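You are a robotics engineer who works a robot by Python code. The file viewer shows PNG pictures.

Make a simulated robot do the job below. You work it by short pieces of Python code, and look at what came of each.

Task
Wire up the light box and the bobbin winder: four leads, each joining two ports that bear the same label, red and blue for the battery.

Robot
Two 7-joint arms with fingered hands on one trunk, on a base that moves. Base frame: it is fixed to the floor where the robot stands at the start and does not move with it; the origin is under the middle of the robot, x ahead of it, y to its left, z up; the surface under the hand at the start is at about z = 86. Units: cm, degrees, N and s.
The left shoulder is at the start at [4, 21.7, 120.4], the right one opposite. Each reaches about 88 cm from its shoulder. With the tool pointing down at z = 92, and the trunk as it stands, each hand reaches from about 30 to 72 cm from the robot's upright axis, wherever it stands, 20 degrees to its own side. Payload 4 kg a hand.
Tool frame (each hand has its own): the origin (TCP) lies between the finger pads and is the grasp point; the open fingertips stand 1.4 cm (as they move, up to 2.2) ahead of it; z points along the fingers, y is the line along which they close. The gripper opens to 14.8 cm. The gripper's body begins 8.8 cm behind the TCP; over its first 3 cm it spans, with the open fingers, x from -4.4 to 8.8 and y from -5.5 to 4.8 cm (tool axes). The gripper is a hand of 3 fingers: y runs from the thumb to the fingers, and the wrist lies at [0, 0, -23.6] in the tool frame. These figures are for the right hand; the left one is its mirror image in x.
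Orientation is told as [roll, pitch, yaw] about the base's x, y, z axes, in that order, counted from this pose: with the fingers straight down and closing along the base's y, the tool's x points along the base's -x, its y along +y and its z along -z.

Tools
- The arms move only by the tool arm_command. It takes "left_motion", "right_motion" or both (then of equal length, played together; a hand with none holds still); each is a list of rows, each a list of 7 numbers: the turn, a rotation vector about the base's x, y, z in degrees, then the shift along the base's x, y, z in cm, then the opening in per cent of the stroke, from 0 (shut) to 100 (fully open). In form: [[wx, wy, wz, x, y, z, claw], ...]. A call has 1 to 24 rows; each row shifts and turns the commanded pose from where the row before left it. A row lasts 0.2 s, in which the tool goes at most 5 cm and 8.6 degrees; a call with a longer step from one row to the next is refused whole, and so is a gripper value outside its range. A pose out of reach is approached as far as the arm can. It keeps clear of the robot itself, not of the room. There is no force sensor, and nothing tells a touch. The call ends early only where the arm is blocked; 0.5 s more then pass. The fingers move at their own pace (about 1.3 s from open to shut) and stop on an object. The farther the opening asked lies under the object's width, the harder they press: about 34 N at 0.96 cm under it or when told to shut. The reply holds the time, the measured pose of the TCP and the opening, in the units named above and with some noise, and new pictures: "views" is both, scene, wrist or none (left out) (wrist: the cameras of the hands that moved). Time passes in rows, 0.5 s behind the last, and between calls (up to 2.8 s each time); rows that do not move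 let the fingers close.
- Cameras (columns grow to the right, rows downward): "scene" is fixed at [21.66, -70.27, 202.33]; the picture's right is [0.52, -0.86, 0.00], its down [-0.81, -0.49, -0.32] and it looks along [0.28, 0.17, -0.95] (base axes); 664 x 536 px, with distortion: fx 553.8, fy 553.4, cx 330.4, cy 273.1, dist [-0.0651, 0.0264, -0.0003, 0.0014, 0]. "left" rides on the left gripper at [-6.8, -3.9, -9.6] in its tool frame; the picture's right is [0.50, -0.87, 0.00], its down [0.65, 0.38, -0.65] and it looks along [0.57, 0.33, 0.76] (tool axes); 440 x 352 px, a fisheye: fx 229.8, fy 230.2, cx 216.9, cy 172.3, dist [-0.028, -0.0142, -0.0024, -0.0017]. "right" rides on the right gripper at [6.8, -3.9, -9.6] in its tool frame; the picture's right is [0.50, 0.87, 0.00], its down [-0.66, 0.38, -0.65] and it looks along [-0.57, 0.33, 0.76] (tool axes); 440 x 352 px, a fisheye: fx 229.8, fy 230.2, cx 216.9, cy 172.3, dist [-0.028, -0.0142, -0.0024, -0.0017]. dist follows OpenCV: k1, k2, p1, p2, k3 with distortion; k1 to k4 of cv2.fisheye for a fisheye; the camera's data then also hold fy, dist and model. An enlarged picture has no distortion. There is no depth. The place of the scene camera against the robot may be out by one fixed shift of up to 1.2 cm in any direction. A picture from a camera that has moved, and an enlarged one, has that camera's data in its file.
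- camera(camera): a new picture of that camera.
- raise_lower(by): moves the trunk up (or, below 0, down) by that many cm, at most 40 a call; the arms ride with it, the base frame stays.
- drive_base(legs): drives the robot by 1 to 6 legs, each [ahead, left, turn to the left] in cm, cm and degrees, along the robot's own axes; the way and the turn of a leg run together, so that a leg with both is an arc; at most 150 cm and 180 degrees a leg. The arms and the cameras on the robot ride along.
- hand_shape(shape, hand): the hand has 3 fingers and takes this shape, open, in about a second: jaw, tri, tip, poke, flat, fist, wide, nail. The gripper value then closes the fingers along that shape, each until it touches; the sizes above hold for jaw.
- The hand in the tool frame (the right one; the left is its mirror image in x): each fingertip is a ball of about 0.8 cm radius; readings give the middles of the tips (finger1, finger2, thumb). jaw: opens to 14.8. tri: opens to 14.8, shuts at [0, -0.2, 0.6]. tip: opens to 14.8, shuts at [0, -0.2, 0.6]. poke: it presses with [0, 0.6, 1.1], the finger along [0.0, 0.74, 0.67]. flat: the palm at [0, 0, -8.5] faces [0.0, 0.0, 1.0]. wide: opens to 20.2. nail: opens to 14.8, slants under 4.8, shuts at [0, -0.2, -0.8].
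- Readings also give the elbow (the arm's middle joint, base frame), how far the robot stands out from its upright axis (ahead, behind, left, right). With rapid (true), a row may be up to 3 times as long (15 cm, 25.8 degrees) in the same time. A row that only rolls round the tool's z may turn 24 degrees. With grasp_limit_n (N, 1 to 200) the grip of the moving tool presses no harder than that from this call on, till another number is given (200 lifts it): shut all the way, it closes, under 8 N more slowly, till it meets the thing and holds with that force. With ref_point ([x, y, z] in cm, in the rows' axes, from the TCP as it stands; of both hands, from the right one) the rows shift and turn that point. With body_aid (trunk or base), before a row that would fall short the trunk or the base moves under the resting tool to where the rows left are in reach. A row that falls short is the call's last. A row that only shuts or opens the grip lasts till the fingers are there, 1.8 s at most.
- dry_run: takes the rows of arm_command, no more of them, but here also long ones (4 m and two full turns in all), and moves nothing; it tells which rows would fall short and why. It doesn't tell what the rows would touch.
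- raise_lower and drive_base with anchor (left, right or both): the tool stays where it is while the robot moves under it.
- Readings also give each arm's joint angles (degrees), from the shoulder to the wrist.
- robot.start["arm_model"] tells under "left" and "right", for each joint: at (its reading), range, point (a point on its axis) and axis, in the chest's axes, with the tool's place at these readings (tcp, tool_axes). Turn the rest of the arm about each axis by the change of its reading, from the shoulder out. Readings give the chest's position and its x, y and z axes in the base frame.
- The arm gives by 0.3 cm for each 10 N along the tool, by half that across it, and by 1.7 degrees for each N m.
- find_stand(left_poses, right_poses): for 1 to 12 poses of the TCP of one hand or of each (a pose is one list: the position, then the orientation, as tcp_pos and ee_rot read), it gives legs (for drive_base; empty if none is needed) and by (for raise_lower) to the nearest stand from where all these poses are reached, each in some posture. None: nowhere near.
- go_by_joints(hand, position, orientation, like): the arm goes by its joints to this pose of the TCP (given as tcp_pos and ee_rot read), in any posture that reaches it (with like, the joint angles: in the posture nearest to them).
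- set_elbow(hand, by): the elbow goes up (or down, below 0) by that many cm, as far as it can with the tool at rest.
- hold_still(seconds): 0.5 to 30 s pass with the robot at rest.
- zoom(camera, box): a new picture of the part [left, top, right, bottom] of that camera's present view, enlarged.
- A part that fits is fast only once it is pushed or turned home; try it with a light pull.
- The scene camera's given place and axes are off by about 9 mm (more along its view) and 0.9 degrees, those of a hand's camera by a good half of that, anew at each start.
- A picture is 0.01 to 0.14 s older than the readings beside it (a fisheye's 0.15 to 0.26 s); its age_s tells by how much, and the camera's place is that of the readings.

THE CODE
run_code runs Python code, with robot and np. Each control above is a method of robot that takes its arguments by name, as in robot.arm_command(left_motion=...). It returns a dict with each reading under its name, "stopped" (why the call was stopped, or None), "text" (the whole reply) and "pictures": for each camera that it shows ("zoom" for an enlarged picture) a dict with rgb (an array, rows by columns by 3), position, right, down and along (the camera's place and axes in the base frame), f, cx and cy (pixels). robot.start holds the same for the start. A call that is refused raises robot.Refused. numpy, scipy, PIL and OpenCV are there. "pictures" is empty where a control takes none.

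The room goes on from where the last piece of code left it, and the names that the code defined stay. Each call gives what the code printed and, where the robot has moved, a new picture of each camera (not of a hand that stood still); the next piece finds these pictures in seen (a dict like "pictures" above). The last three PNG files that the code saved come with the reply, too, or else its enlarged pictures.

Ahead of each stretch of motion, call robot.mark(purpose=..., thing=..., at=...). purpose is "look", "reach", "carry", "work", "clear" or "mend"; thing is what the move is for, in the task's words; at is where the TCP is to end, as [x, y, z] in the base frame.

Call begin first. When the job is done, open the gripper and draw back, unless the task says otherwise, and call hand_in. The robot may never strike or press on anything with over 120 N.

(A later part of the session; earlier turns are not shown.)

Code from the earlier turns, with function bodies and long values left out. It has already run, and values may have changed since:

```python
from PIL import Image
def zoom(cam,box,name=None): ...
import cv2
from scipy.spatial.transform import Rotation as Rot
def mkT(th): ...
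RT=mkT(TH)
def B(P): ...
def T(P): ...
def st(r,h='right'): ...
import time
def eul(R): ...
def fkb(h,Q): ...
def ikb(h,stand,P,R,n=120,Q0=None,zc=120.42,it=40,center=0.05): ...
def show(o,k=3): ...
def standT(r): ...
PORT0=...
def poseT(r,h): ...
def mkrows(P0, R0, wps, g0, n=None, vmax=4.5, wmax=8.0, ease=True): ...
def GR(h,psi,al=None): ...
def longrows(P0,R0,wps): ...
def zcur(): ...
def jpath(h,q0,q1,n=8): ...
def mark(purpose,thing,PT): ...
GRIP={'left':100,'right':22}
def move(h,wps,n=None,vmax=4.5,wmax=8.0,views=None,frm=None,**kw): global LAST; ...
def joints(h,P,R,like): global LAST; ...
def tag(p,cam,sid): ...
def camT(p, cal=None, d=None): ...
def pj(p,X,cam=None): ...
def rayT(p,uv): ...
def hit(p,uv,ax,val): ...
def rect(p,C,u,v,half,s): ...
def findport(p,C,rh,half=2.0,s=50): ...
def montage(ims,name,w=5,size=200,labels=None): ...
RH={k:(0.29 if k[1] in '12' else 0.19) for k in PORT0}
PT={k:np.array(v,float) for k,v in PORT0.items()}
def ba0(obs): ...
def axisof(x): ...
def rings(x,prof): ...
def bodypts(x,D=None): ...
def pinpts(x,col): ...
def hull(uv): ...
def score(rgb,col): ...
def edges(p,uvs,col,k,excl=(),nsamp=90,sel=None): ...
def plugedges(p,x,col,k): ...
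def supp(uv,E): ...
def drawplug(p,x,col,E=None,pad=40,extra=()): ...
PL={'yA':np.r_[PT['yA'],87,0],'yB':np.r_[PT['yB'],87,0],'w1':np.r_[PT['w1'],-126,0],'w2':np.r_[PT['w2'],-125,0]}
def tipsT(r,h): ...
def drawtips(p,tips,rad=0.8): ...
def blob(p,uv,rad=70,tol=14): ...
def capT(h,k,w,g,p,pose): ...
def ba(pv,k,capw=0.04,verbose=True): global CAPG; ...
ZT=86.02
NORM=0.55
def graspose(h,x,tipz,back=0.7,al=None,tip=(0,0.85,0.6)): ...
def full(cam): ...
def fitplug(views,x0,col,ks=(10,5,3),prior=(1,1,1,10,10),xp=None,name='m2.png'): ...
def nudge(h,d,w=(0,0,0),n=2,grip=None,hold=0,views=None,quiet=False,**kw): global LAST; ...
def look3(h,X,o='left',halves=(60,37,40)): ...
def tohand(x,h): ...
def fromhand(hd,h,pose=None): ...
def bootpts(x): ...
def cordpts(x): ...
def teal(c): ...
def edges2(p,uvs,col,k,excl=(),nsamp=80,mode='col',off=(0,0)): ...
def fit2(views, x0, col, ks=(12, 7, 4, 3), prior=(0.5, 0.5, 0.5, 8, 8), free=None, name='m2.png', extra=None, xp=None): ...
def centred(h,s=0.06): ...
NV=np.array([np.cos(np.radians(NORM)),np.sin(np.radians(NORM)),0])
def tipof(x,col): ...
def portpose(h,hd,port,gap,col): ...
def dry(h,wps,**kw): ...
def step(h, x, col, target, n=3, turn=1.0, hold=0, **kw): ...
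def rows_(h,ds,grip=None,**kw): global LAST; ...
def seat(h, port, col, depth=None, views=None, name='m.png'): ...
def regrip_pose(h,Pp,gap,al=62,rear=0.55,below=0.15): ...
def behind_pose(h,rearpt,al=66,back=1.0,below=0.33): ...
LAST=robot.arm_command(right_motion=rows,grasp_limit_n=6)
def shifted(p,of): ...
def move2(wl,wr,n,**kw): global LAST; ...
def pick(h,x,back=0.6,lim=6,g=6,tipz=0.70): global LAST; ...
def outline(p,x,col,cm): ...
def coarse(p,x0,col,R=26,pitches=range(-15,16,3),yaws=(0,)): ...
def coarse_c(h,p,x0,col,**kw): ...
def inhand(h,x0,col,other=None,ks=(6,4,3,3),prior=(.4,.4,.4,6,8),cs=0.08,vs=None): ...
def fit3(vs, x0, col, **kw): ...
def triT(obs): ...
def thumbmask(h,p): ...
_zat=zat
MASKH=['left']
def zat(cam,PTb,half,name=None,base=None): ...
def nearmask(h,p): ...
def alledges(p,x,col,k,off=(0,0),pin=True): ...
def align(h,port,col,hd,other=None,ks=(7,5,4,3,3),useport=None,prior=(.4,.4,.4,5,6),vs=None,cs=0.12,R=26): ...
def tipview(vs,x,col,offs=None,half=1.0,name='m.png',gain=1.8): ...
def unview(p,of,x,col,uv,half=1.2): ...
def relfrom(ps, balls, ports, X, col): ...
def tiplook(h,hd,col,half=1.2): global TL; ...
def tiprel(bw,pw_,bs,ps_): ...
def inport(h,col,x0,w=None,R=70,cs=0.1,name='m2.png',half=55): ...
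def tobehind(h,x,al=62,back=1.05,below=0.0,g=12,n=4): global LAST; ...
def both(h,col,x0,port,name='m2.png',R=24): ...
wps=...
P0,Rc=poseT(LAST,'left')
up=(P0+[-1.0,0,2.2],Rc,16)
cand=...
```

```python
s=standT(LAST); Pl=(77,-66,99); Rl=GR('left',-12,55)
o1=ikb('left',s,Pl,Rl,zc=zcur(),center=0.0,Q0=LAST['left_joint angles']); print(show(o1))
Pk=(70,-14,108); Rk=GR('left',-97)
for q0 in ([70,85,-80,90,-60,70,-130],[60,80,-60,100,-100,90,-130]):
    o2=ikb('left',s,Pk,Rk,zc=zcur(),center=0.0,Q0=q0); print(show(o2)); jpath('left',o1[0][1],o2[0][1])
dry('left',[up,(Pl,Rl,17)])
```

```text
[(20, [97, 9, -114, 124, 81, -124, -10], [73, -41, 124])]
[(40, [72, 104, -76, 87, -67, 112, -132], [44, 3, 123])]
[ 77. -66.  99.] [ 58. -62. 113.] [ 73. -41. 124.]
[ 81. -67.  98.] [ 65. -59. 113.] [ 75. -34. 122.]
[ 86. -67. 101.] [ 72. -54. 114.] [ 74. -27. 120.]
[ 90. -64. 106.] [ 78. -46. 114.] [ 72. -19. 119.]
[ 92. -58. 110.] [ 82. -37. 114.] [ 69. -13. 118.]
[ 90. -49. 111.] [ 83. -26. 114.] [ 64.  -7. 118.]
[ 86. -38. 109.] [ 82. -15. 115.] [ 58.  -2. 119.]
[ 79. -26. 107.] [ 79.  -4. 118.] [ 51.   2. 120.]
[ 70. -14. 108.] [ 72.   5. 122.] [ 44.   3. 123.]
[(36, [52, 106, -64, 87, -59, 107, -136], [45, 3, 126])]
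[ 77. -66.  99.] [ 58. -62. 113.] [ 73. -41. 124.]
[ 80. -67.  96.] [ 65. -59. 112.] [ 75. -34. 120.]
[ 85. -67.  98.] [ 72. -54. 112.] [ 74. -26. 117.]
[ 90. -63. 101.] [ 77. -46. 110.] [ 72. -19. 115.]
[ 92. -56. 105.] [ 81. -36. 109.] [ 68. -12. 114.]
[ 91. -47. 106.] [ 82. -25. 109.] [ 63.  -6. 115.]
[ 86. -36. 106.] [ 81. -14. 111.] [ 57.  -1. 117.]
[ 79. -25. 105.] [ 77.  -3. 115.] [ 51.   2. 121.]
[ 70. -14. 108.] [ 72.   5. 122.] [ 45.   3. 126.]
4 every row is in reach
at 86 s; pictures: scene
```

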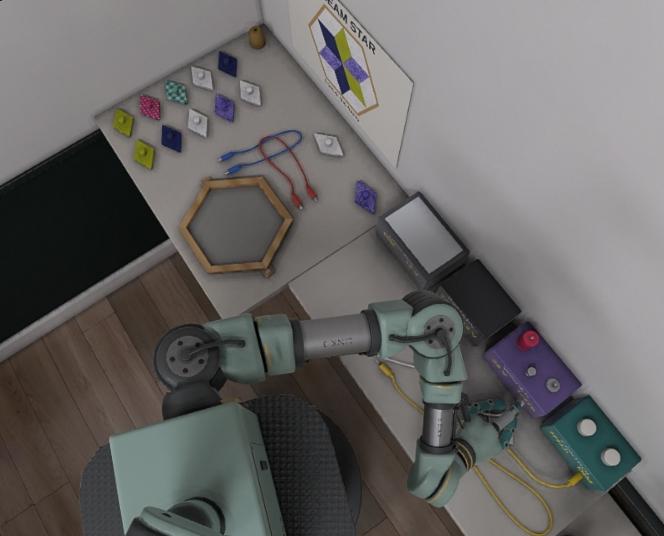

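```python
def ok(h,wps,frm=None):
    return robot.dry_run(**{h+'_motion':longrows(*(frm or poseT(LAST,h)),wps)})['text'].split('\n')[0]
import itertools
res=[]
for (p1,a1),(p2,a2),(p3,a3) in itertools.product([(-55,55),(-70,55),(-45,35)],[(-75,55),(-90,55),(-60,35),(-110,55),(-70,15)],[(-97,55),(-70,55),(-45,50),(-80,25)]):
    w_=[up,((76,-66,97),GR('left',-20),17),((77,-58,99),GR('left',p1,a1),17),((76,-42,100),GR('left',p2,a2),17),((72,-12,104),GR('left',p3,a3),17)]
    t=ok('left',w_); res.append((t.startswith('every'),(p1,a1,p2,a2,p3,a3),t[:90]))
print([r_[1] for r_ in res if r_[0]]); print([r_[2][27:] for r_ in res[:60:7]])
```

```text
[(-55, 55, -75, 55, -45, 50), (-55, 55, -75, 55, -80, 25), (-55, 55, -90, 55, -45, 50), (-55, 55, -90, 55, -80, 25), (-55, 55, -60, 35, -45, 50), (-55, 55, -60, 35, -80, 25), (-55, 55, -110, 55, -45, 50), (-55, 55, -110, 55, -80, 25), (-55, 55, -70, 15, -45, 50), (-55, 55, -70, 15, -80, 25), (-70, 55, -75, 55, -45, 50), (-70, 55, -75, 55, -80, 25), (-70, 55, -90, 55, -45, 50), (-70, 55, -90, 55, -80, 25), (-70, 55, -60, 35, -45, 50), (-70, 55, -60, 35, -80, 25), (-70, 55, -110, 55, -97, 55), (-70, 55, -110, 55, -70, 55), (-70, 55, -110, 55, -45, 50), (-70, 55, -110, 55, -80, 25), (-70, 55, -70, 15, -45, 50), (-70, 55, -70, 15, -80, 25), (-45, 35, -75, 55, -45, 50), (-45, 35, -75, 55, -80, 25), (-45, 35, -90, 55, -45, 50), (-45, 35, -90, 55, -80, 25), (-45, 35, -60, 35, -45, 50), (-45, 35, -60, 35, -80, 25), (-45, 35, -110, 55, -45, 50), (-45, 35, -110, 55, -80, 25), (-45, 35, -70, 15, -45, 50), (-45, 35, -70, 15, -80, 25)]
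[' row 5 (row 5: joint 5, 7 at its end (1 is at the shoulder); sh', '', '', ' row 5 (row 5: joint 5, 7 at its end (1 is at the shoulder); sh', ' row 5 (row 5: joint 5, 7 at its end (1 is at the shoulder); sh', '', '', ' row 5 (row 5: joint 5, 7 at its end (1 is at the shoulder); sh', ' row 5 (row 5: joint 5, 7 at its end (1 is at the shoulder); sh']
at 86 s; pictures: scene
```

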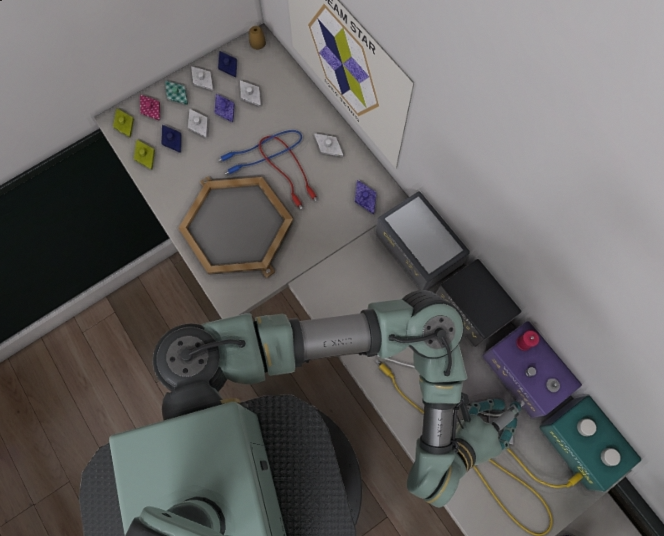

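```python
w_=[up,((76,-66,97),GR('left',-20),17),((77,-58,99),GR('left',-45,38),17),((76,-42,101),GR('left',-60,38),17),((72,-8,106),GR('left',-47,50),17)]
if dry('left',w_,vmax=4.8,wmax=8.4):
    mark('clear','white lead',w_[-1][0]); move('left',w_,vmax=4.8,wmax=8.4)
    S4=full('scene')
def orthoC(p,xr,yr,z,s,name,grid=10,gain=1.3):
    H=int((xr[1]-xr[0])*s);W=int((yr[1]-yr[0])*s)
    yy,xx=np.meshgrid(yr[1]-np.arange(W)/s,xr[1]-np.arange(H)/s)
    uv=pj(p,np.c_[xx.ravel(),yy.ravel(),np.full(xx.size,z)]).astype(np.float32)
    im=cv2.remap(np.clip(p['rgb']*gain,0,255).astype(np.uint8),uv[:,0].reshape(H,W),uv[:,1].reshape(H,W),cv2.INTER_CUBIC).copy()
    for x in np.arange(np.ceil(xr[0]/grid)*grid,xr[1],grid):
        v=int((xr[1]-x)*s); cv2.putText(im,'%g'%x,(4,v+4),0,0.4,(0,255,0),1)
        for y in np.arange(np.ceil(yr[0]/grid)*grid,yr[1],grid): cv2.circle(im,(int((yr[1]-y)*s),v),1,(0,255,0),-1)
    for y in np.arange(np.ceil(yr[0]/grid)*grid,yr[1],grid): cv2.putText(im,'%g'%y,(int((yr[1]-y)*s)-12,14),0,0.4,(0,255,0),1)
    Image.fromarray(im).save(name)
zz=tag(zoom('scene',[300,230,620,536]),'scene',None)
orthoC(zz,(56,92),(-93,-17),86.3,16,'o1.png',grid=5)
```

```text
19 every row is in reach
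t 90.7 stopped None left tcp [62.6, -36.25, 105.72] T [ 71.877  -8.156 105.72 ] rot [-50.1, -0.2, 19.1] w 2.54
   tips [[-1.72, 0.95, 0.63], [1.83, 1.02, 0.54], [-0.09, -1.98, 0.58]] q [154.4, 128.1, -103.9, 107.5, 144.1, -125.0, -172.6] elbow [ 39.801  -0.955 102.27 ]
   err [-0.123 -0.156 -0.28 ] [ 0.063 -0.215 -0.3  ]
at 91 s; pictures: scene, left, o1.png
```

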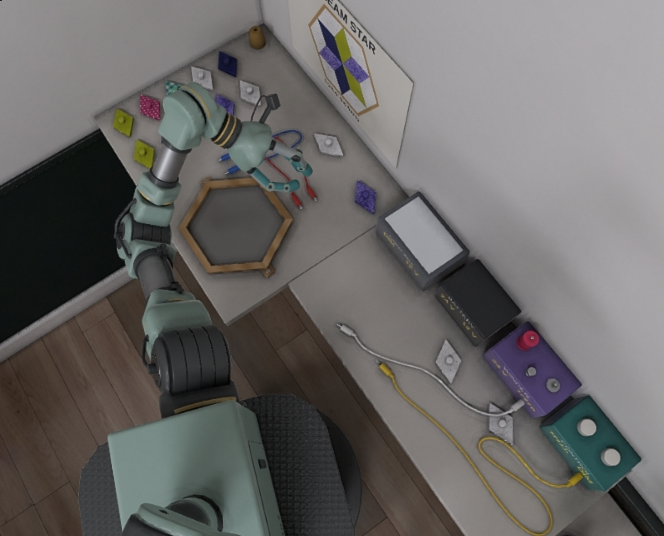

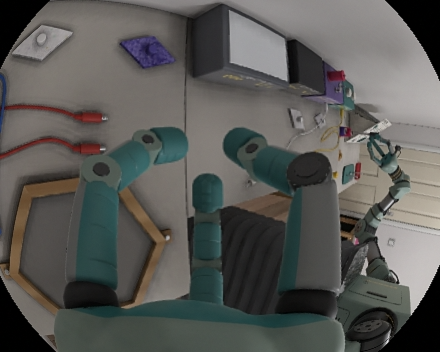

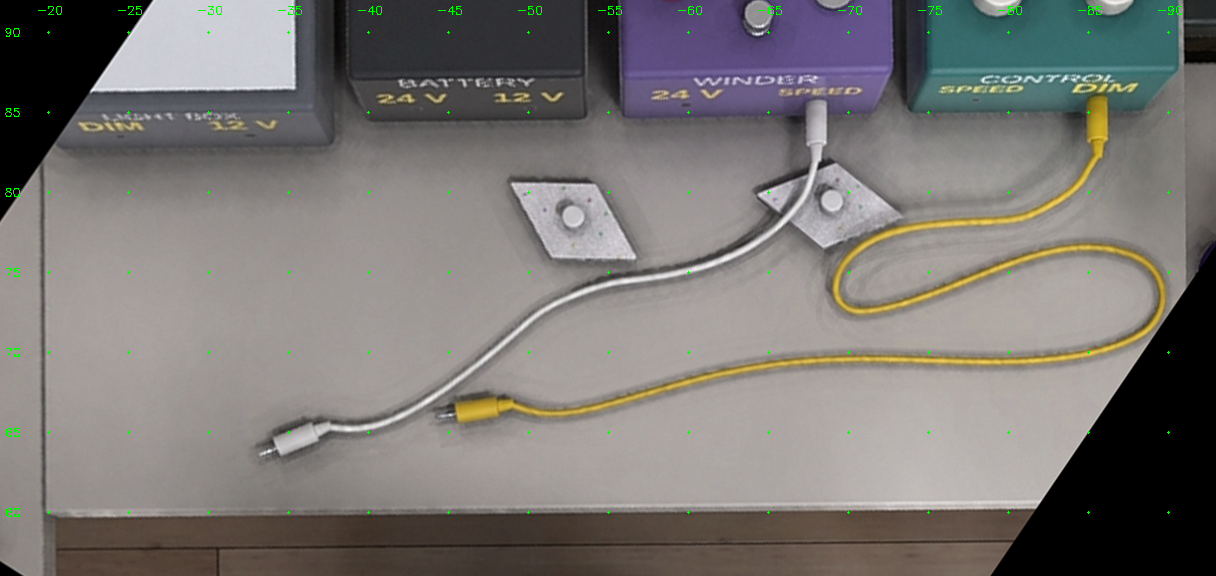

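```python
MASKH[0]=None
def lying(col,X,Y,psi,views=None,name='m.png',R=30):
    x0=np.array([X,Y,ZT+0.6,psi,0.]); vs=views or [_zat('scene',x0[:3],24)]
    y,_=coarse(vs[0],x0,col,R=R,pitches=(0,),yaws=range(-9,10,3)); y[:3]=hit(vs[0],pj(vs[0],y[:3])[0],2,ZT+0.6)
    return fit2(vs,y,col,ks=(6,4,3),prior=(.5,.5,.03,6,.5),free=[.001]+[.25]*(len(vs)-1),name=name)
PL['w2']=lying('w',64.6,-35.3,114)
AL=55
P,R=graspose('right',PL['w2'],ZT+2.4,back=0.6); print(P)
s=standT(LAST)
print(ok('right',[((72,-75,101),GR('right',70),17),((67,-45,97),R,17),(P,R,17)]))
Ph=P+[1.2,-2.6,8]
for q0 in ([70,0,-90,65,-75,55,-70],[55,5,-60,65,-100,75,-70]):
    o2=ikb('right',s,Ph,R,zc=zcur(),center=0.0,Q0=q0); print(show(o2)); jpath('right',LAST['right_joint angles'],o2[0][1]); print(show(ikb('right',s,P-[0,0,1.7],R,zc=zcur(),center=0.0,Q0=o2[0][1])))
```

```text
coarse 304 [ 64.547 -35.576  86.566 111.      0.   ] 6 14
plug [ 64.553 -35.617  86.62  112.097  -0.027] sd [0.008 0.013 0.03  0.211 0.495] offs [0. 0.] [[90, 49, 20]]
[ 64.781 -36.177  89.46 ]
right hand would fall short: row 2, 3 (row 2: the arm would meet the robot's body; short by 2.5 cm and 3.0 degrees; another posture of the arm reaches the last pose; with body_aid the robot looks for a place from which the rows are in reach)
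[(21, [77, -2, -90, 82, -74, 64, -80], [59, -81, 112])]
[ 74. -92. 101.] [  58. -102.  116.] [  34. -103.  101.]
[ 82. -90. 103.] [ 62. -97. 114.] [  38. -101.  100.]
[ 88. -86. 108.] [ 66. -92. 113.] [ 42. -99. 101.]
[ 92. -79. 114.] [ 69. -86. 113.] [ 46. -96. 102.]
[ 91. -68. 119.] [ 72. -79. 112.] [ 49. -93. 103.]
[ 87. -56. 121.] [ 73. -73. 112.] [ 53. -91. 105.]
[ 79. -45. 117.] [ 74. -67. 112.] [ 55. -87. 107.]
[ 71. -38. 108.] [ 74. -61. 112.] [ 58. -84. 110.]
[ 66. -39.  97.] [ 73. -57. 111.] [ 59. -81. 112.]
[(17, [67, -6, -95, 74, -77, 60, -86], [58, -78, 106])]
[(18, [63, -5, -70, 82, -102, 85, -79], [57, -79, 105])]
[ 74. -92. 101.] [  58. -102.  116.] [  34. -103.  101.]
[ 82. -92. 104.] [ 62. -98. 114.] [  38. -101.  100.]
[ 88. -89. 109.] [ 65. -93. 112.] [ 41. -98.  99.]
[ 91. -83. 116.] [ 69. -88. 111.] [ 44. -95.  99.]
[ 90. -72. 121.] [ 71. -82. 111.] [ 48. -92. 100.]
[ 84. -59. 122.] [ 73. -75. 111.] [ 51. -89. 100.]
[ 77. -47. 117.] [ 74. -69. 111.] [ 53. -86. 102.]
[ 70. -40. 108.] [ 74. -63. 111.] [ 55. -82. 103.]
[ 66. -39.  97.] [ 73. -57. 111.] [ 57. -79. 105.]
[(15, [54, -8, -75, 74, -105, 79, -86], [55, -76, 100])]
at 91 s; pictures: scene, m.png
```

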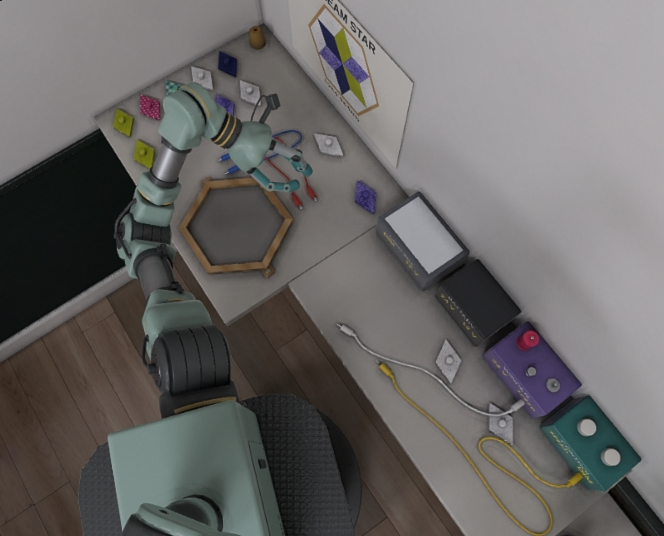

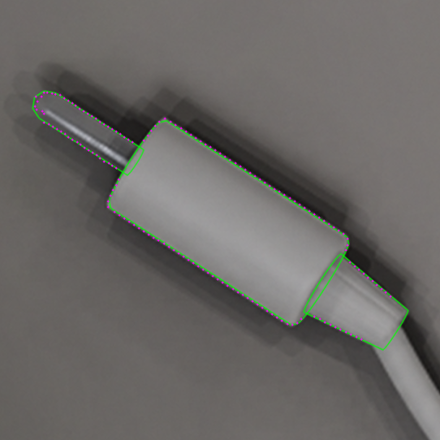

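```python
res=[]
for (Y1,p1,a1),(X2,Y2,p2,a2) in itertools.product([(-85,30,55),(-85,60,55),(-85,85,55),(-80,50,35),(-88,10,55),(-80,50,70)],[(72,-60,70,55),(72,-60,95,55),(72,-60,115,55),(74,-62,80,35),(74,-62,90,70),(76,-66,45,55)]):
    w_=[((76,Y1,101),GR('right',p1,a1),17),((X2,Y2,100),GR('right',p2,a2),17),(P+[1.2,-3,5],R,17),(P-[0,0,1.7],R,17)]
    t=ok('right',w_); res.append((t.startswith('every'),(Y1,p1,a1,X2,Y2,p2,a2),t[:100]))
print([r_[1] for r_ in res if r_[0]]); print(*[r_[2][28:] for r_ in res[::4]],sep='\n')
```

```text
[]
 row 3, 4 (row 3: the arm would meet the robot's body; short by 9.9 cm a
 row 3, 4 (row 3: the arm would meet the robot's body; short by 15.2 cm 
 row 2, 3, 4 (row 2: joint 6, 7 at its end (1 is at the shoulder); short
 row 1, 3, 4 (row 1: joint 6, 7 at its end (1 is at the shoulder); short
 row 1, 2, 3, 4 (row 1: joint 6, 7 at its end (1 is at the shoulder); sh
 row 2, 3, 4 (row 2: joint 6, 7 at its end (1 is at the shoulder); short
 row 3, 4 (row 3: the arm would meet the robot's body; short by 9.8 cm a
 row 3, 4 (row 3: the arm would meet the robot's body; short by 15.5 cm 
 row 2, 3, 4 (row 2: joint 6, 7 at its end (1 is at the shoulder); short
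at 91 s; pictures: scene
```

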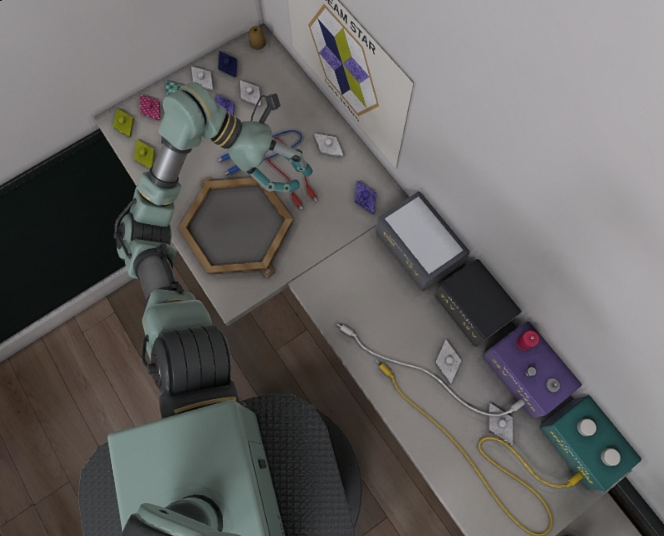

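```python
def swivel(h,n=14,stepd=6,sign=1):
    s=standT(LAST); P0,Rc=poseT(LAST,h); q=np.array(LAST[h+'_joint angles'],float); prev=None
    for i in range(n):
        p,r,pts,axs=fkb(h,q[None]); J=np.concatenate([np.cross(axs,p[:,None]-pts),axs*30],2)[0].T; nv=np.linalg.svd(J)[2][-1]
        if prev is None:
            dz=fkb(h,(q+nv)[None])[2][0,3,2]-pts[0,3,2]; nv*=np.sign(dz)*sign
        elif nv@prev<0: nv=-nv
        prev=nv; o=ikb(h,s,P0,Rc,zc=zcur(),center=0.0,Q0=q+nv*stepd*2.5)
        if not o: print('end');break
        q=o[0][1]; print(show(o))
swivel('right')
```

```text
end
at 91 s; pictures: none, as the robot has not moved
```

```python
def swivel(h,n=14,stepd=8,sign=1):
    q=np.array(LAST[h+'_joint angles'],float); prev=None; p0,r0,_,_=fkb(h,q[None])
    s=standT(LAST);Rb=mkT(s[2]); c=np.array([s[0],s[1],0])+Rb@np.array([0.53,-0.43,zcur()])
    for i in range(n*4):
        p,r,pts,axs=fkb(h,q[None]); J=np.concatenate([np.cross(axs,p[:,None]-pts),axs*30],2)[0].T; nv=np.linalg.svd(J)[2][-1]
        if prev is None:
            dz=fkb(h,(q+nv)[None])[2][0,3,2]-pts[0,3,2]; nv*=np.sign(dz)*sign
        elif nv@prev<0: nv=-nv
        prev=nv; e=np.r_[(p0-p)[0],Rot.from_matrix(r0[0]@r[0].T).as_rotvec()*30]
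        q=q+nv*stepd/2+np.degrees(np.linalg.pinv(J)@e)
        if i%4==3: print(np.round(q),np.round(pts[0,3]@Rb.T+c))
swivel('right')
```

```text
[  40.   50.  -25.  106.  101.  -78. -173.] [  33. -105.  103.]
[  45.   55.  -36.  106.  101.  -69. -175.] [  32. -106.  106.]
[  52.   59.  -47.  106.  101.  -60. -177.] [  31. -108.  109.]
[  60.   62.  -58.  106.  102.  -53. -179.] [  31. -109.  112.]
[  68.   64.  -70.  106.  103.  -47. -180.] [  31. -109.  114.]
[  77.   65.  -82.  106.  104.  -41. -182.] [  31. -109.  116.]
[  85.   65.  -94.  106.  106.  -35. -185.] [  31. -110.  119.]
[  94.   64. -105.  106.  108.  -30. -188.] [  31. -110.  121.]
[ 102.   63. -117.  106.  112.  -24. -192.] [  32. -109.  123.]
[ 109.   61. -127.  106.  118.  -19. -198.] [  32. -109.  125.]
[ 114.   59. -134.  106.  126.  -15. -207.] [  33. -109.  127.]
[ 117.   57. -139.  106.  137.  -12. -217.] [  34. -108.  128.]
[ 119.   56. -143.  106.  147.  -10. -228.] [  34. -108.  129.]
[ 121.   55. -146.  106.  159.   -9. -239.] [  34. -108.  130.]
at 91 s; pictures: none, as the robot has not moved
```

```python
s=standT(LAST)
for Ph,al in (((60,-45,100),55),((58,-48,102),55),((61,-44,99),35)):
  for q0 in ([90,5,-105,90,-55,55,-75],):
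    Rh_=GR('right',112,al); o2=ikb('right',s,Ph,Rh_,zc=zcur(),center=0.0,Q0=q0); print(Ph,show(o2)); jpath('right',LAST['right_joint angles'],o2[0][1])
```

```text
(60, -45, 100) [(33, [89, 10, -102, 104, -57, 46, -76], [58, -88, 120])]
[ 74. -92. 101.] [  58. -102.  116.] [  34. -103.  101.]
[ 81. -89. 105.] [ 62. -96. 115.] [  38. -102.  101.]
[ 86. -84. 110.] [ 65. -91. 116.] [  42. -100.  103.]
[ 89. -76. 116.] [ 67. -85. 116.] [ 46. -99. 104.]
[ 87. -66. 121.] [ 68. -79. 116.] [ 49. -97. 107.]
[ 82. -55. 122.] [ 69. -74. 116.] [ 52. -95. 110.]
[ 74. -46. 119.] [ 68. -69. 116.] [ 54. -93. 113.]
[ 66. -42. 110.] [ 68. -65. 115.] [ 56. -91. 116.]
[ 60. -45. 100.] [ 67. -63. 114.] [ 58. -88. 120.]
(58, -48, 102) [(33, [92, 15, -102, 111, -56, 46, -75], [56, -92, 121])]
[ 74. -92. 101.] [  58. -102.  116.] [  34. -103.  101.]
[ 81. -89. 105.] [ 61. -96. 116.] [  38. -102.  102.]
[ 86. -84. 111.] [ 64. -91. 117.] [  41. -101.  103.]
[ 87. -77. 118.] [ 66. -85. 117.] [  45. -100.  105.]
[ 85. -67. 123.] [ 67. -80. 118.] [ 48. -98. 108.]
[ 80. -56. 124.] [ 67. -75. 118.] [ 51. -97. 111.]
[ 71. -48. 120.] [ 67. -71. 117.] [ 53. -95. 114.]
[ 63. -45. 112.] [ 66. -68. 117.] [ 55. -94. 117.]
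[ 58. -48. 102.] [ 65. -66. 116.] [ 56. -92. 121.]
(61, -44, 99) [(22, [105, -1, -110, 103, -63, 46, -61], [59, -81, 129])]
[ 74. -92. 101.] [  58. -102.  116.] [  34. -103.  101.]
[ 82. -88. 106.] [ 62. -95. 116.] [  39. -101.  102.]
[ 88. -81. 113.] [ 66. -88. 118.] [ 44. -99. 104.]
[ 89. -71. 120.] [ 68. -81. 119.] [ 49. -97. 107.]
[ 86. -59. 126.] [ 69. -74. 120.] [ 53. -94. 110.]
[ 79. -47. 127.] [ 69. -68. 121.] [ 56. -92. 115.]
[ 70. -39. 121.] [ 68. -62. 121.] [ 58. -88. 119.]
[ 63. -38. 110.] [ 67. -59. 120.] [ 59. -85. 124.]
[ 61. -44.  99.] [ 66. -57. 118.] [ 59. -81. 129.]
at 91 s; pictures: none, as the robot has not moved
```

```python
mark('reach','white lead',P-[0,0,1.7])
joints('right',(60.5,-45,100),GR('right',112),[89,10,-102,104,-57,46,-76])
w_=[(P+[0,-1.2,2.8],R,17),(P,R,17)]
P2,R2_=portpose('right',(np.array([0,0.25,1.3]),np.array([0,-0.63,0.777])),PT['CSP'],1.2,'w')
carry=[(P+[0,0,0],R,6),((66,-44,96),GR('right',105),6),((69,-60,100),GR('right',70),6),((72,-73,98),GR('right',28),6),(P2+[-3,0.5,2.5],GR('right',4),6),(P2,R2_,6)]
print(ok('right',w_+[(P-[0,0,1.7],R,6)]+carry))
GRIP['right']=18
if dry('right',w_):
    w_=[(a,b,18) for a,b,c in w_]; move('right',w_,n=6)
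    MASKH[0]='right'; a=zat('right',PL['w2'][:3],62); c=zat('scene',PL['w2'][:3],26)
    y,_=coarse(a,PL['w2'],'w',R=24,pitches=(0,)); y[:3]=hit(a,pj(a,y[:3])[0],2,ZT+0.6)
    x=fit2([a],y,'w',ks=(6,4,3),prior=(.5,.5,.08,3,.5),name='m.png'); print((tipsT(LAST,'right')-x[:3])@mkT(x[3]))
```

```text
t 95.4 stopped None right tcp [37.49, -65.47, 100.0] T [ 60.565 -44.985 100.   ] rot [-55.2, -0.1, 178.3] w 2.63
   tips [[1.78, 1.07, 0.67], [-1.85, 1.18, 0.59], [0.01, -2.15, 0.65]] q [88.8, 10.3, -100.8, 103.2, -58.0, 48.3, -76.0] elbow [ 57.414 -88.278 118.82 ]
   err [0.065 0.015 0.   ] [ 0.148  0.168 -0.1  ]
every row is in reach
5 every row is in reach
t 97.1 stopped None right tcp [44.76, -59.15, 89.42] T [ 64.697 -36.283  89.42 ] rot [-54.9, -0.1, 178.4] w 2.63
   tips [[1.78, 1.07, 0.67], [-1.85, 1.18, 0.59], [0.01, -2.15, 0.65]] q [76.0, -6.3, -103.6, 77.6, -60.9, 51.5, -87.2] elbow [ 59.147 -78.081 110.61 ]
   err [-0.083 -0.107 -0.04 ] [-0.13   0.055 -0.097]
coarse 201 [ 64.685 -35.63   86.529 112.097  -0.027] 8 -2
plug [ 64.72  -35.637  86.605 111.9    -0.122] sd [0.047 0.027 0.066 0.367 0.489] offs [0. 0.] [[48, 33, 16]]
[[-0.655 -1.515  1.551]
 [-0.79   2.115  1.513]
 [ 1.177  0.254  4.2  ]]
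at 97 s; pictures: scene, right, m.png
```

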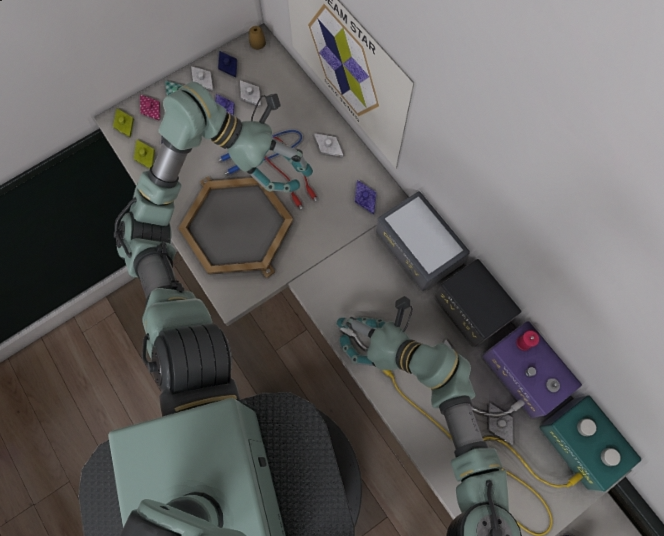

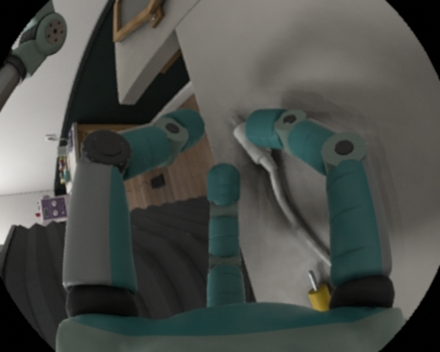

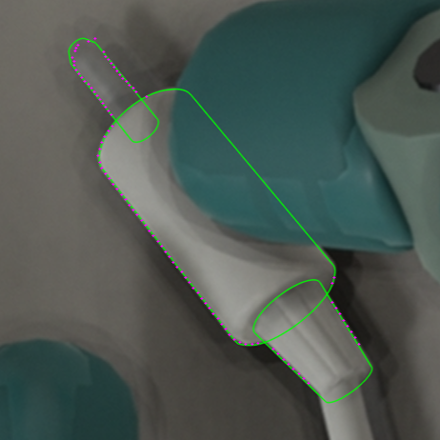

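```python
def inhand(h,x0,col,ks=(6,4,3,3),prior=(.4,.4,.4,3,8),cs=0.08,R=26):
    MASKH[0]=h; w=zat(h,x0[:3],55); y=coarse_c(h,w,x0,col,R=R)
    x=fit2([w],y,col,prior=prior,ks=ks,extra=centred(h,cs),name='m.png')
    print('tips-plug (fwd,left,up)',((tipsT(LAST,h)-x[:3])@mkT(x[3])).round(2).tolist()); print('inhand',tohand(x,h)); return x
pick('right',x,back=0.5)
x=inhand('right',x+[0,0,0.35,0,-2],'w')
```

```text
t 104.6 stopped None right tcp [45.14, -58.83, 87.71] T [ 64.917 -35.838  87.71 ] rot [-54.9, -0.1, 178.4] w 1.58
   tips [[1.14, 0.39, 0.39], [-1.22, 0.51, 0.37], [-0.07, -1.07, 0.21]] q [73.9, -7.3, -104.1, 74.6, -61.2, 52.0, -89.4] elbow [ 58.781 -77.095 109.52 ]
[ 64.919 -36.131  87.719]
[[ 65.938 -35.323  87.165]
 [ 63.781 -36.287  87.082]
 [ 64.559 -35.134  88.465]]
coarse 104 [ 64.885 -35.357  86.917 111.9     0.878] 4 -22
plug [ 64.667 -35.276  86.643 112.163   0.13 ] sd [0.063 0.03  0.079 0.982 1.605] offs [ 0. -0.] [[29, 15, 16]]
tips-plug (fwd,left,up) [[-0.52, -1.16, 0.52], [-0.6, 1.2, 0.44], [0.17, 0.05, 1.82]]
inhand (array([-0.019,  0.52 ,  1.117]), array([-0.003, -0.577,  0.817]))
at 105 s; pictures: scene, right, m.png
```

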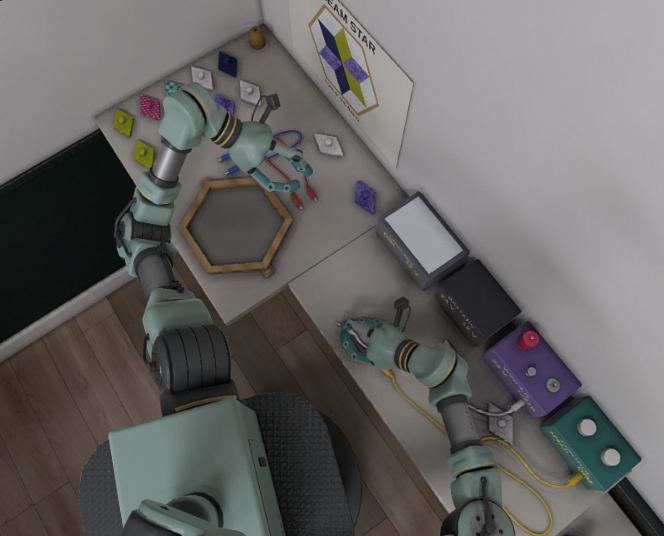

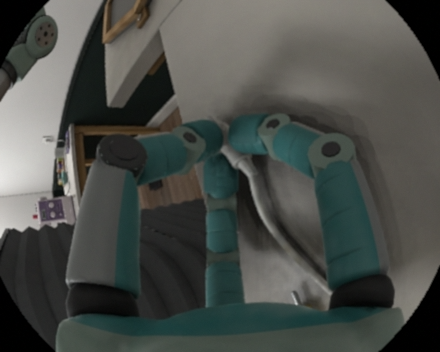

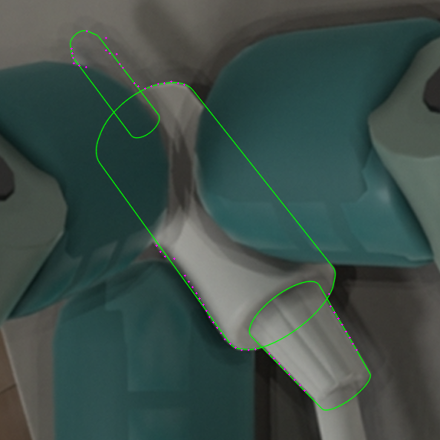

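```python
mark('mend','white lead',poseT(LAST,'right')[0]-[0,0,0.3])
d=axisof(np.r_[x[:4],0])*0.1
LAST=robot.arm_command(right_motion=[[0,0,0,0,0,0,14],[0,0,0,*B(d+[0,0,-0.3]),14]]); GRIP['right']=14; st(LAST); print(tipsT(LAST,'right'))
```

```text
t 106.3 stopped None right tcp [45.16, -58.78, 87.76] T [ 64.915 -35.784  87.76 ] rot [-55.0, 0.1, 178.3] w 2.09
   tips [[1.55, 0.7, 0.57], [-1.47, 0.65, 0.46], [-0.02, -1.78, 0.59]] q [73.8, -7.4, -104.0, 74.6, -61.2, 51.9, -89.3] elbow [ 58.513 -77.256 109.45 ]
[[ 66.331 -35.145  86.862]
 [ 63.551 -36.328  86.961]
 [ 64.334 -34.397  88.88 ]]
at 106 s; pictures: scene, right
```

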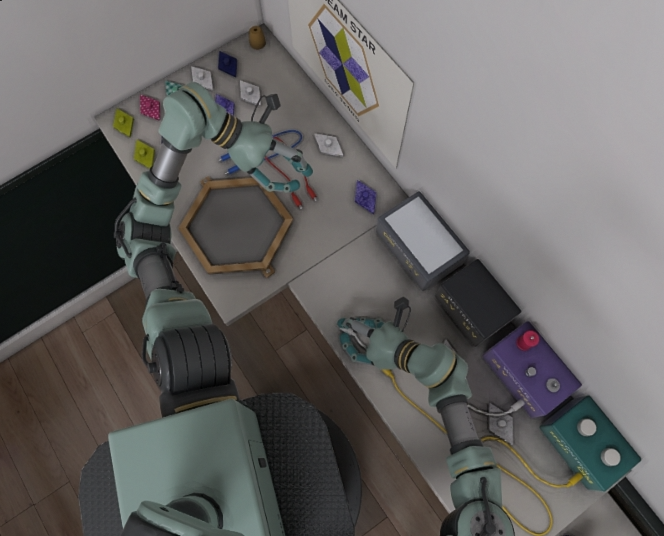

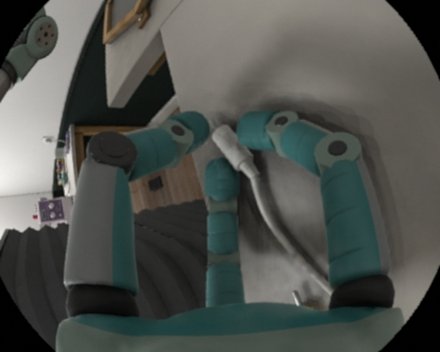

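```python
LAST=robot.arm_command(right_motion=[[0,0,0,0,0,-0.05,10],[0,0,0,0,0,0,6]],grasp_limit_n=6); GRIP['right']=6; st(LAST); print(tipsT(LAST,'right'))
x=inhand('right',x+[0,0,0.2,0,0],'w')
```

```text
t 112.0 stopped None right tcp [44.96, -58.77, 87.44] T [ 64.728 -35.855  87.44 ] rot [-54.8, -0.2, 178.5] w 1.65
   tips [[1.27, 0.43, 0.46], [-1.24, 0.46, 0.38], [0.02, -1.1, 0.29]] q [73.6, -7.4, -104.3, 74.7, -61.4, 51.8, -89.3] elbow [ 58.692 -77.265 109.33 ]
[[ 65.855 -35.259  86.819]
 [ 63.56  -36.28   86.849]
 [ 64.421 -35.039  88.172]]
coarse 135 [ 64.679 -35.473  86.761 112.163   3.13 ] 8 12
plug [ 64.55  -35.395  86.609 110.156   5.686] sd [0.063 0.026 0.083 0.83  1.429] offs [-0.  0.] [[37, 22, 18]]
tips-plug (fwd,left,up) [[-0.32, -1.27, 0.21], [-0.49, 1.23, 0.24], [0.38, -0.0, 1.56]]
inhand (array([0.011, 0.395, 0.883]), array([ 0.033, -0.654,  0.755]))
at 112 s; pictures: scene, right, m.png
```

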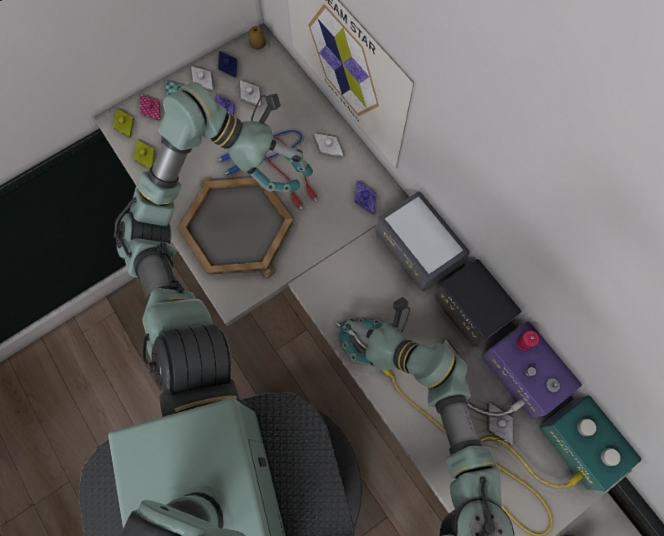

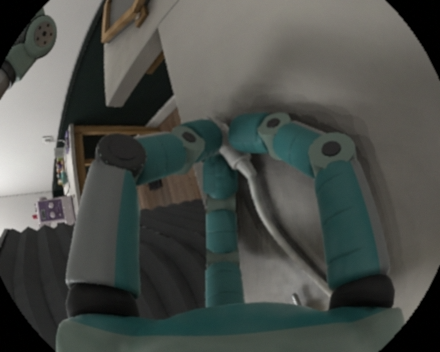

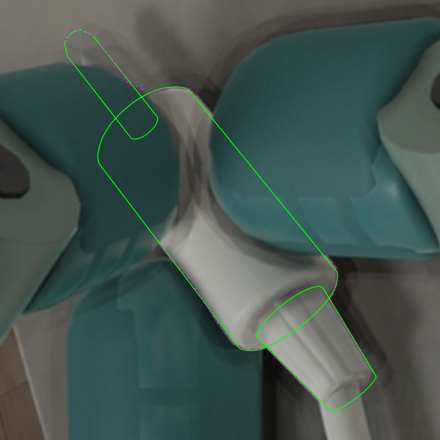

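```python
HD=tohand(x,'right')
def update_port(k):
    p=_zat('scene',PT[k],24); uv,Pq,sc,im=findport(p,PT[k],RH[k],half=1.6,s=50)
    if sc>0.45: Q=hit(p,uv,2,PT[k][2]); print(k,'moved',Q-PT[k],round(sc,2)); PT[k]=Q
    else: print(k,'not seen',sc)
PTORIG={k:PT[k].copy() for k in PORT0}
update_port('CSP')
P2,R2_=portpose('right',HD,PT['CSP'],1.2,'w'); print(P2,eul(RT@R2_))
P0,Rc=poseT(LAST,'right')
wps=[(P0+[0,0,1.8],Rc,6),((66,-43,95),GR('right',105),6),((68,-59,100),GR('right',70),6),((71,-73,98),GR('right',28),6),(P2+[-3,0.5,2.5],GR('right',4,52),6),(P2,R2_,6)]
if dry('right',wps,vmax=3.8,wmax=7.5):
    mark('carry','white lead',P2); move('right',wps,vmax=3.8,wmax=7.5)
    x,Pp,rel,vs=align('right','CSP','w',HD,R=36)
```

```text
CSP moved [0.197 0.039 0.   ] 0.64
[ 80.556 -77.496  90.005] [-49.107  -0.099  68.865]
19 every row is in reach
t 118.8 stopped None right tcp [42.78, -103.59, 89.93] T [ 80.674 -77.799  89.93 ] rot [-49.2, 0.5, 68.9] w 1.64
   tips [[1.27, 0.43, 0.46], [-1.21, 0.55, 0.37], [0.02, -1.1, 0.29]] q [92.8, 28.6, -124.7, 111.6, 34.4, -60.5, -62.5] elbow [ 50.73  -98.531 120.56 ]
   err [ 0.118 -0.303 -0.075] [-0.594 -0.118  0.035]
coarse 113 [ 81.27  -77.857  89.106   0.586   0.113] -6 -10
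coarse 92 [ 81.216 -77.552  88.926   4.586   0.113] -14 -8
plug [ 81.318 -77.739  88.921   1.614  -1.737] sd [0.043 0.051 0.085 0.321 0.657] offs [-0.     0.     0.095  0.126] [[33, 10, 17], [13, 25, 16]]
  view right port [ 84.861 -77.767  89.139] score 0.69 used
  view scene port [ 84.861 -77.465  89.142] score 0.59 used
port [ 85.058 -77.629  88.908] tip [ 84.013 -77.663  88.84 ] port-tip (ahead,left,up) [1.046 0.024 0.068] yaw err 1.1 pitch -1.7
inhand (array([-0.04 ,  0.342,  1.148]), array([ 0.015, -0.63 ,  0.776])) tips-plug [[-0.56, -1.32, 0.39], [-0.74, 1.16, 0.34], [0.29, -0.04, 1.65]]
at 119 s; pictures: scene, right, m.png, m2.png
```

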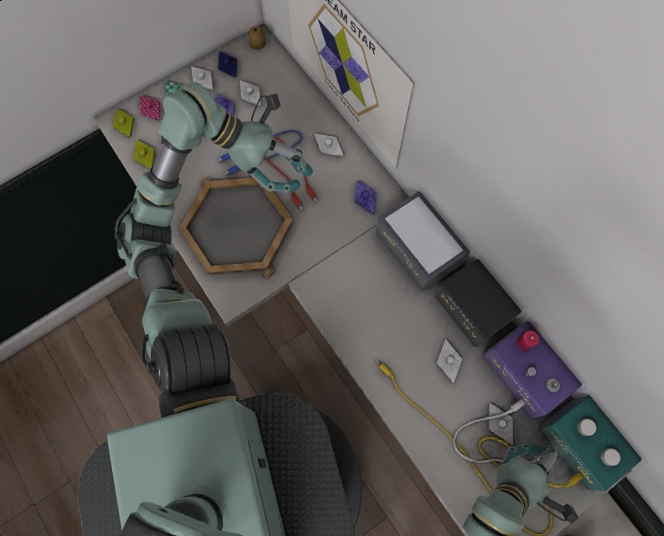

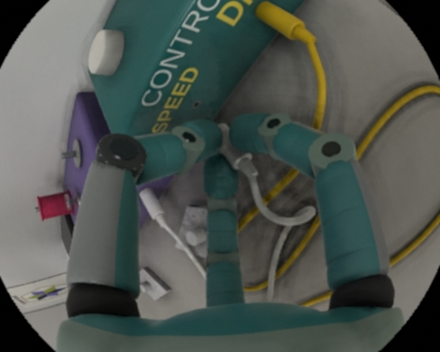

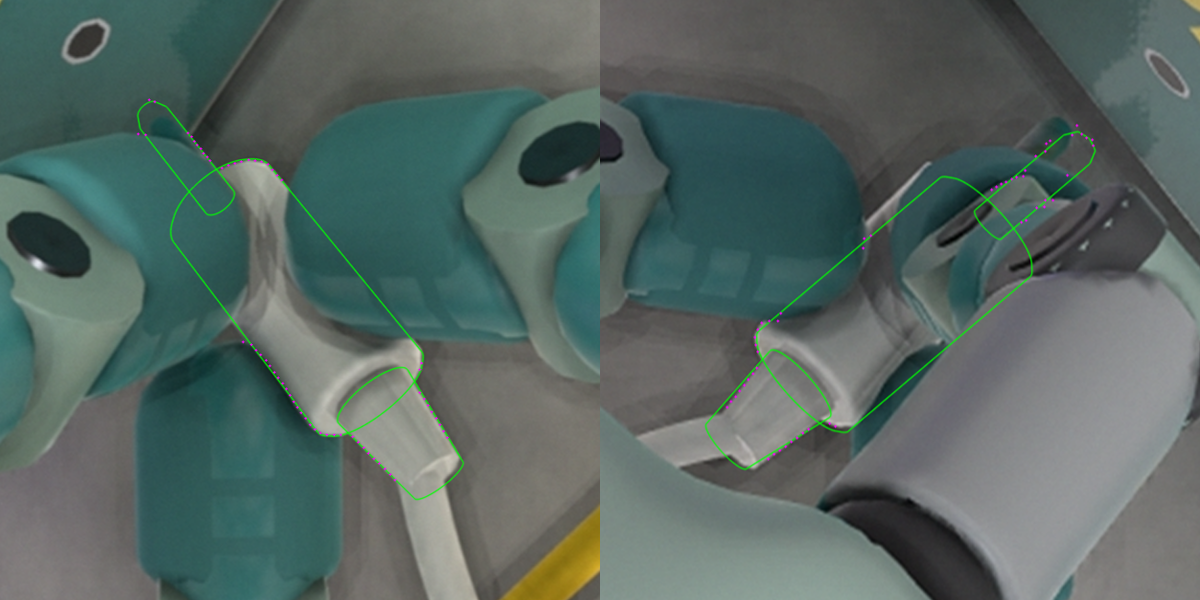

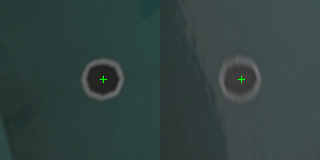

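```python
x0=x.copy(); x0[3]=7.5; x0[4]=4
x,Pp,rel,vs=align('right','CSP','w',tohand(x0,'right'),vs=vs,R=10,ks=(5,4,3,3))
```

```text
coarse 79 [ 81.292 -77.716  88.923   7.5    -8.   ] 0 2
coarse 92 [ 81.228 -77.532  88.908   3.5    -8.   ] -10 -8
plug [ 81.265 -77.82   89.043   5.688  -8.476] sd [0.044 0.051 0.085 0.43  0.734] offs [ 0.    -0.    -0.081  0.058] [[34, 9, 13], [13, 25, 6]]
  view right port [ 84.861 -77.767  89.139] score 0.69 used
  view scene port [ 84.861 -77.465  89.142] score 0.59 used
port [ 85.031 -77.693  88.995] tip [ 83.92  -77.556  88.646] port-tip (ahead,left,up) [ 1.11  -0.148  0.349] yaw err 5.1 pitch -8.5
inhand (array([0.039, 0.286, 1.026]), array([-0.056, -0.534,  0.844])) tips-plug [[-0.59, -1.2, 0.27], [-0.6, 1.29, 0.22], [0.35, 0.01, 1.53]]
at 119 s; pictures: m.png, m2.png
```

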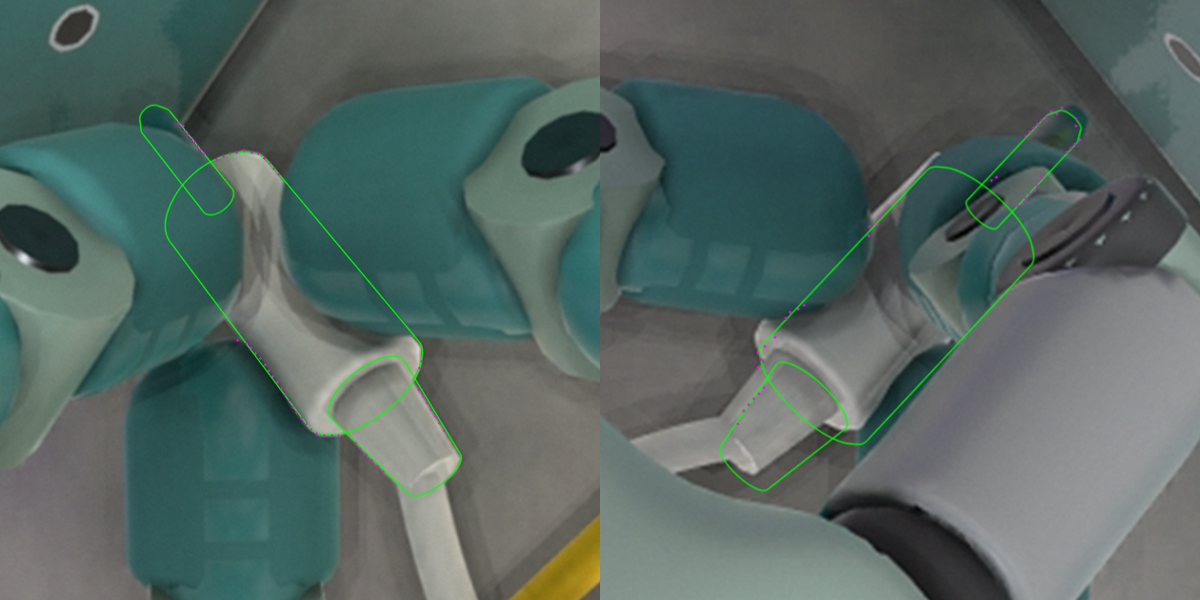

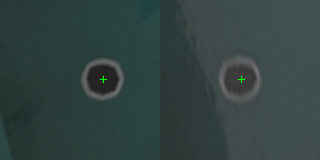

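```python
def coarse_q(p,x0,col,R,pitch,yaw):
    import io,contextlib
    x=np.array(x0,float); x[3]=yaw;x[4]=pitch; f=io.StringIO()
    with contextlib.redirect_stdout(f): y,d=coarse(p,x,col,R=R,pitches=(0,))
    return float(f.getvalue().split()[1]),y,d
def fit4(h,vs,x0,col,R=26,yaws=range(-6,7,2),pitches=range(-12,13,3),cs=0.1,ks=(5,4,3,3),name=None):
    best=(-1e9,)
    for dy in yaws:
        for dp in pitches:
            o=[coarse_q(p,x0,col,R if i==0 else 30,x0[4]+dp,x0[3]+dy) for i,p in enumerate(vs)]
            sc=sum(a[0] for a in o)
            if sc>best[0]: best=(sc,o)
    o=best[1]; y,d=o[0][1],o[0][2]; f=centred(h,1.0); z=y.copy(); z[:3]+=d; y[:3]-=d*f(y)[0]/(f(z)[0]-f(y)[0]); print('joint',[a[0] for a in o],y)
    qs=[vs[0]];pre=[np.zeros(2)]
    for p,a in zip(vs[1:],o[1:]): of=pj(p,a[1][:3])[0]-pj(p,y[:3])[0]; qs.append(shifted(p,of)); pre.append(of)
    x=fit2(qs,y,col,free=[.001]+[.3]*(len(vs)-1),ks=ks,extra=centred(h,cs),prior=(.4,.4,.4,4,5),name=name); fit2.offs=[a+b for a,b in zip(fit2.offs,pre)]; return x
def align(h,port,col,hd,other=None,useport=None,vs=None,**kw):
    MASKH[0]=h; x0=fromhand(hd,h); C=(x0[:3]+tipof(x0,col))/2
    if vs is None: vs=[zat(h,x0[:3]+axisof(x0)*1.0,62),zat('scene',C+NV*0.3,26)]+([zat(other,C,36)] if other else [])
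    for p in vs: p['tealbg']=port[0]=='C'
    x=fit4(h,vs,x0,col,**kw); offs=fit2.offs
    A=np.zeros((3,3));b=np.zeros(3);ims=[];pim=[]
    for i,(p,of) in enumerate(zip(vs,offs)):
        uv,Pp,sc,im=findport(p,PT[port],RH[port],half=1.1+(0.2 if RH[port]>0.2 else 0),s=70); pim.append(im)
        q=shifted(p,of); o,d=rayT(q,uv); M=np.eye(3)-np.outer(d,d)
        ok_=sc>0.42 if useport is None else useport[i]
        if ok_: A+=M/0.02**2;b+=M@o/0.02**2
        print('  view',p['cam'],'port',Pp,'score %.2f'%sc,'used' if ok_ else 'NOT used')
        E=np.vstack(alledges(q,x,col,3)); q['rgb']=np.clip(q['rgb']*1.5,0,255).astype(np.uint8); im=drawplug(q,x,col,E,pad=130); ims.append(im)
    Pp=np.linalg.solve(A+np.eye(3)/0.4**2,b+PT[port]/0.4**2); tip=tipof(x,col); rel=mkT(NORM).T@(Pp-tip)
    print('port',Pp,'tip',tip,'port-tip (ahead,left,up)',rel,'yaw err %.1f pitch %.1f'%(x[3]-NORM,x[4])); print('inhand',tohand(x,h),'tips-plug',((tipsT(LAST,h)-x[:3])@mkT(x[3])).round(2).tolist())
    montage(ims,'m.png',w=len(ims),size=640 if len(ims)<3 else 480); montage(pim,'m2.png',w=len(pim),size=160)
    return x,Pp,rel,vs
t=time.time()
x,Pp,rel,vs=align('right','CSP','w',tohand(x,'right'),vs=vs,R=14,yaws=(-4,-2,0,2),pitches=(-4,-2,0,2,4,6)); print(time.time()-t)
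```

```text
joint [122.0, 88.0] [ 81.281 -77.801  89.01    3.688  -6.476]
plug [ 81.305 -77.761  88.949   3.839  -6.335] sd [0.042 0.047 0.081 0.282 0.703] offs [-0.     0.     0.042  0.031] [[32, 9, 15], [14, 24, 14]]
  view right port [ 84.861 -77.767  89.139] score 0.69 used
  view scene port [ 84.861 -77.465  89.142] score 0.59 used
port [ 84.989 -77.71   89.029] tip [ 83.98  -77.582  88.651] port-tip (ahead,left,up) [ 1.008 -0.138  0.378] yaw err 3.3 pitch -6.3
inhand (array([-0.019,  0.33 ,  1.12 ]), array([-0.024, -0.566,  0.824])) tips-plug [[-0.59, -1.27, 0.37], [-0.68, 1.21, 0.31], [0.31, -0.03, 1.62]]
4.357128858566284
at 119 s; pictures: m.png, m2.png
```

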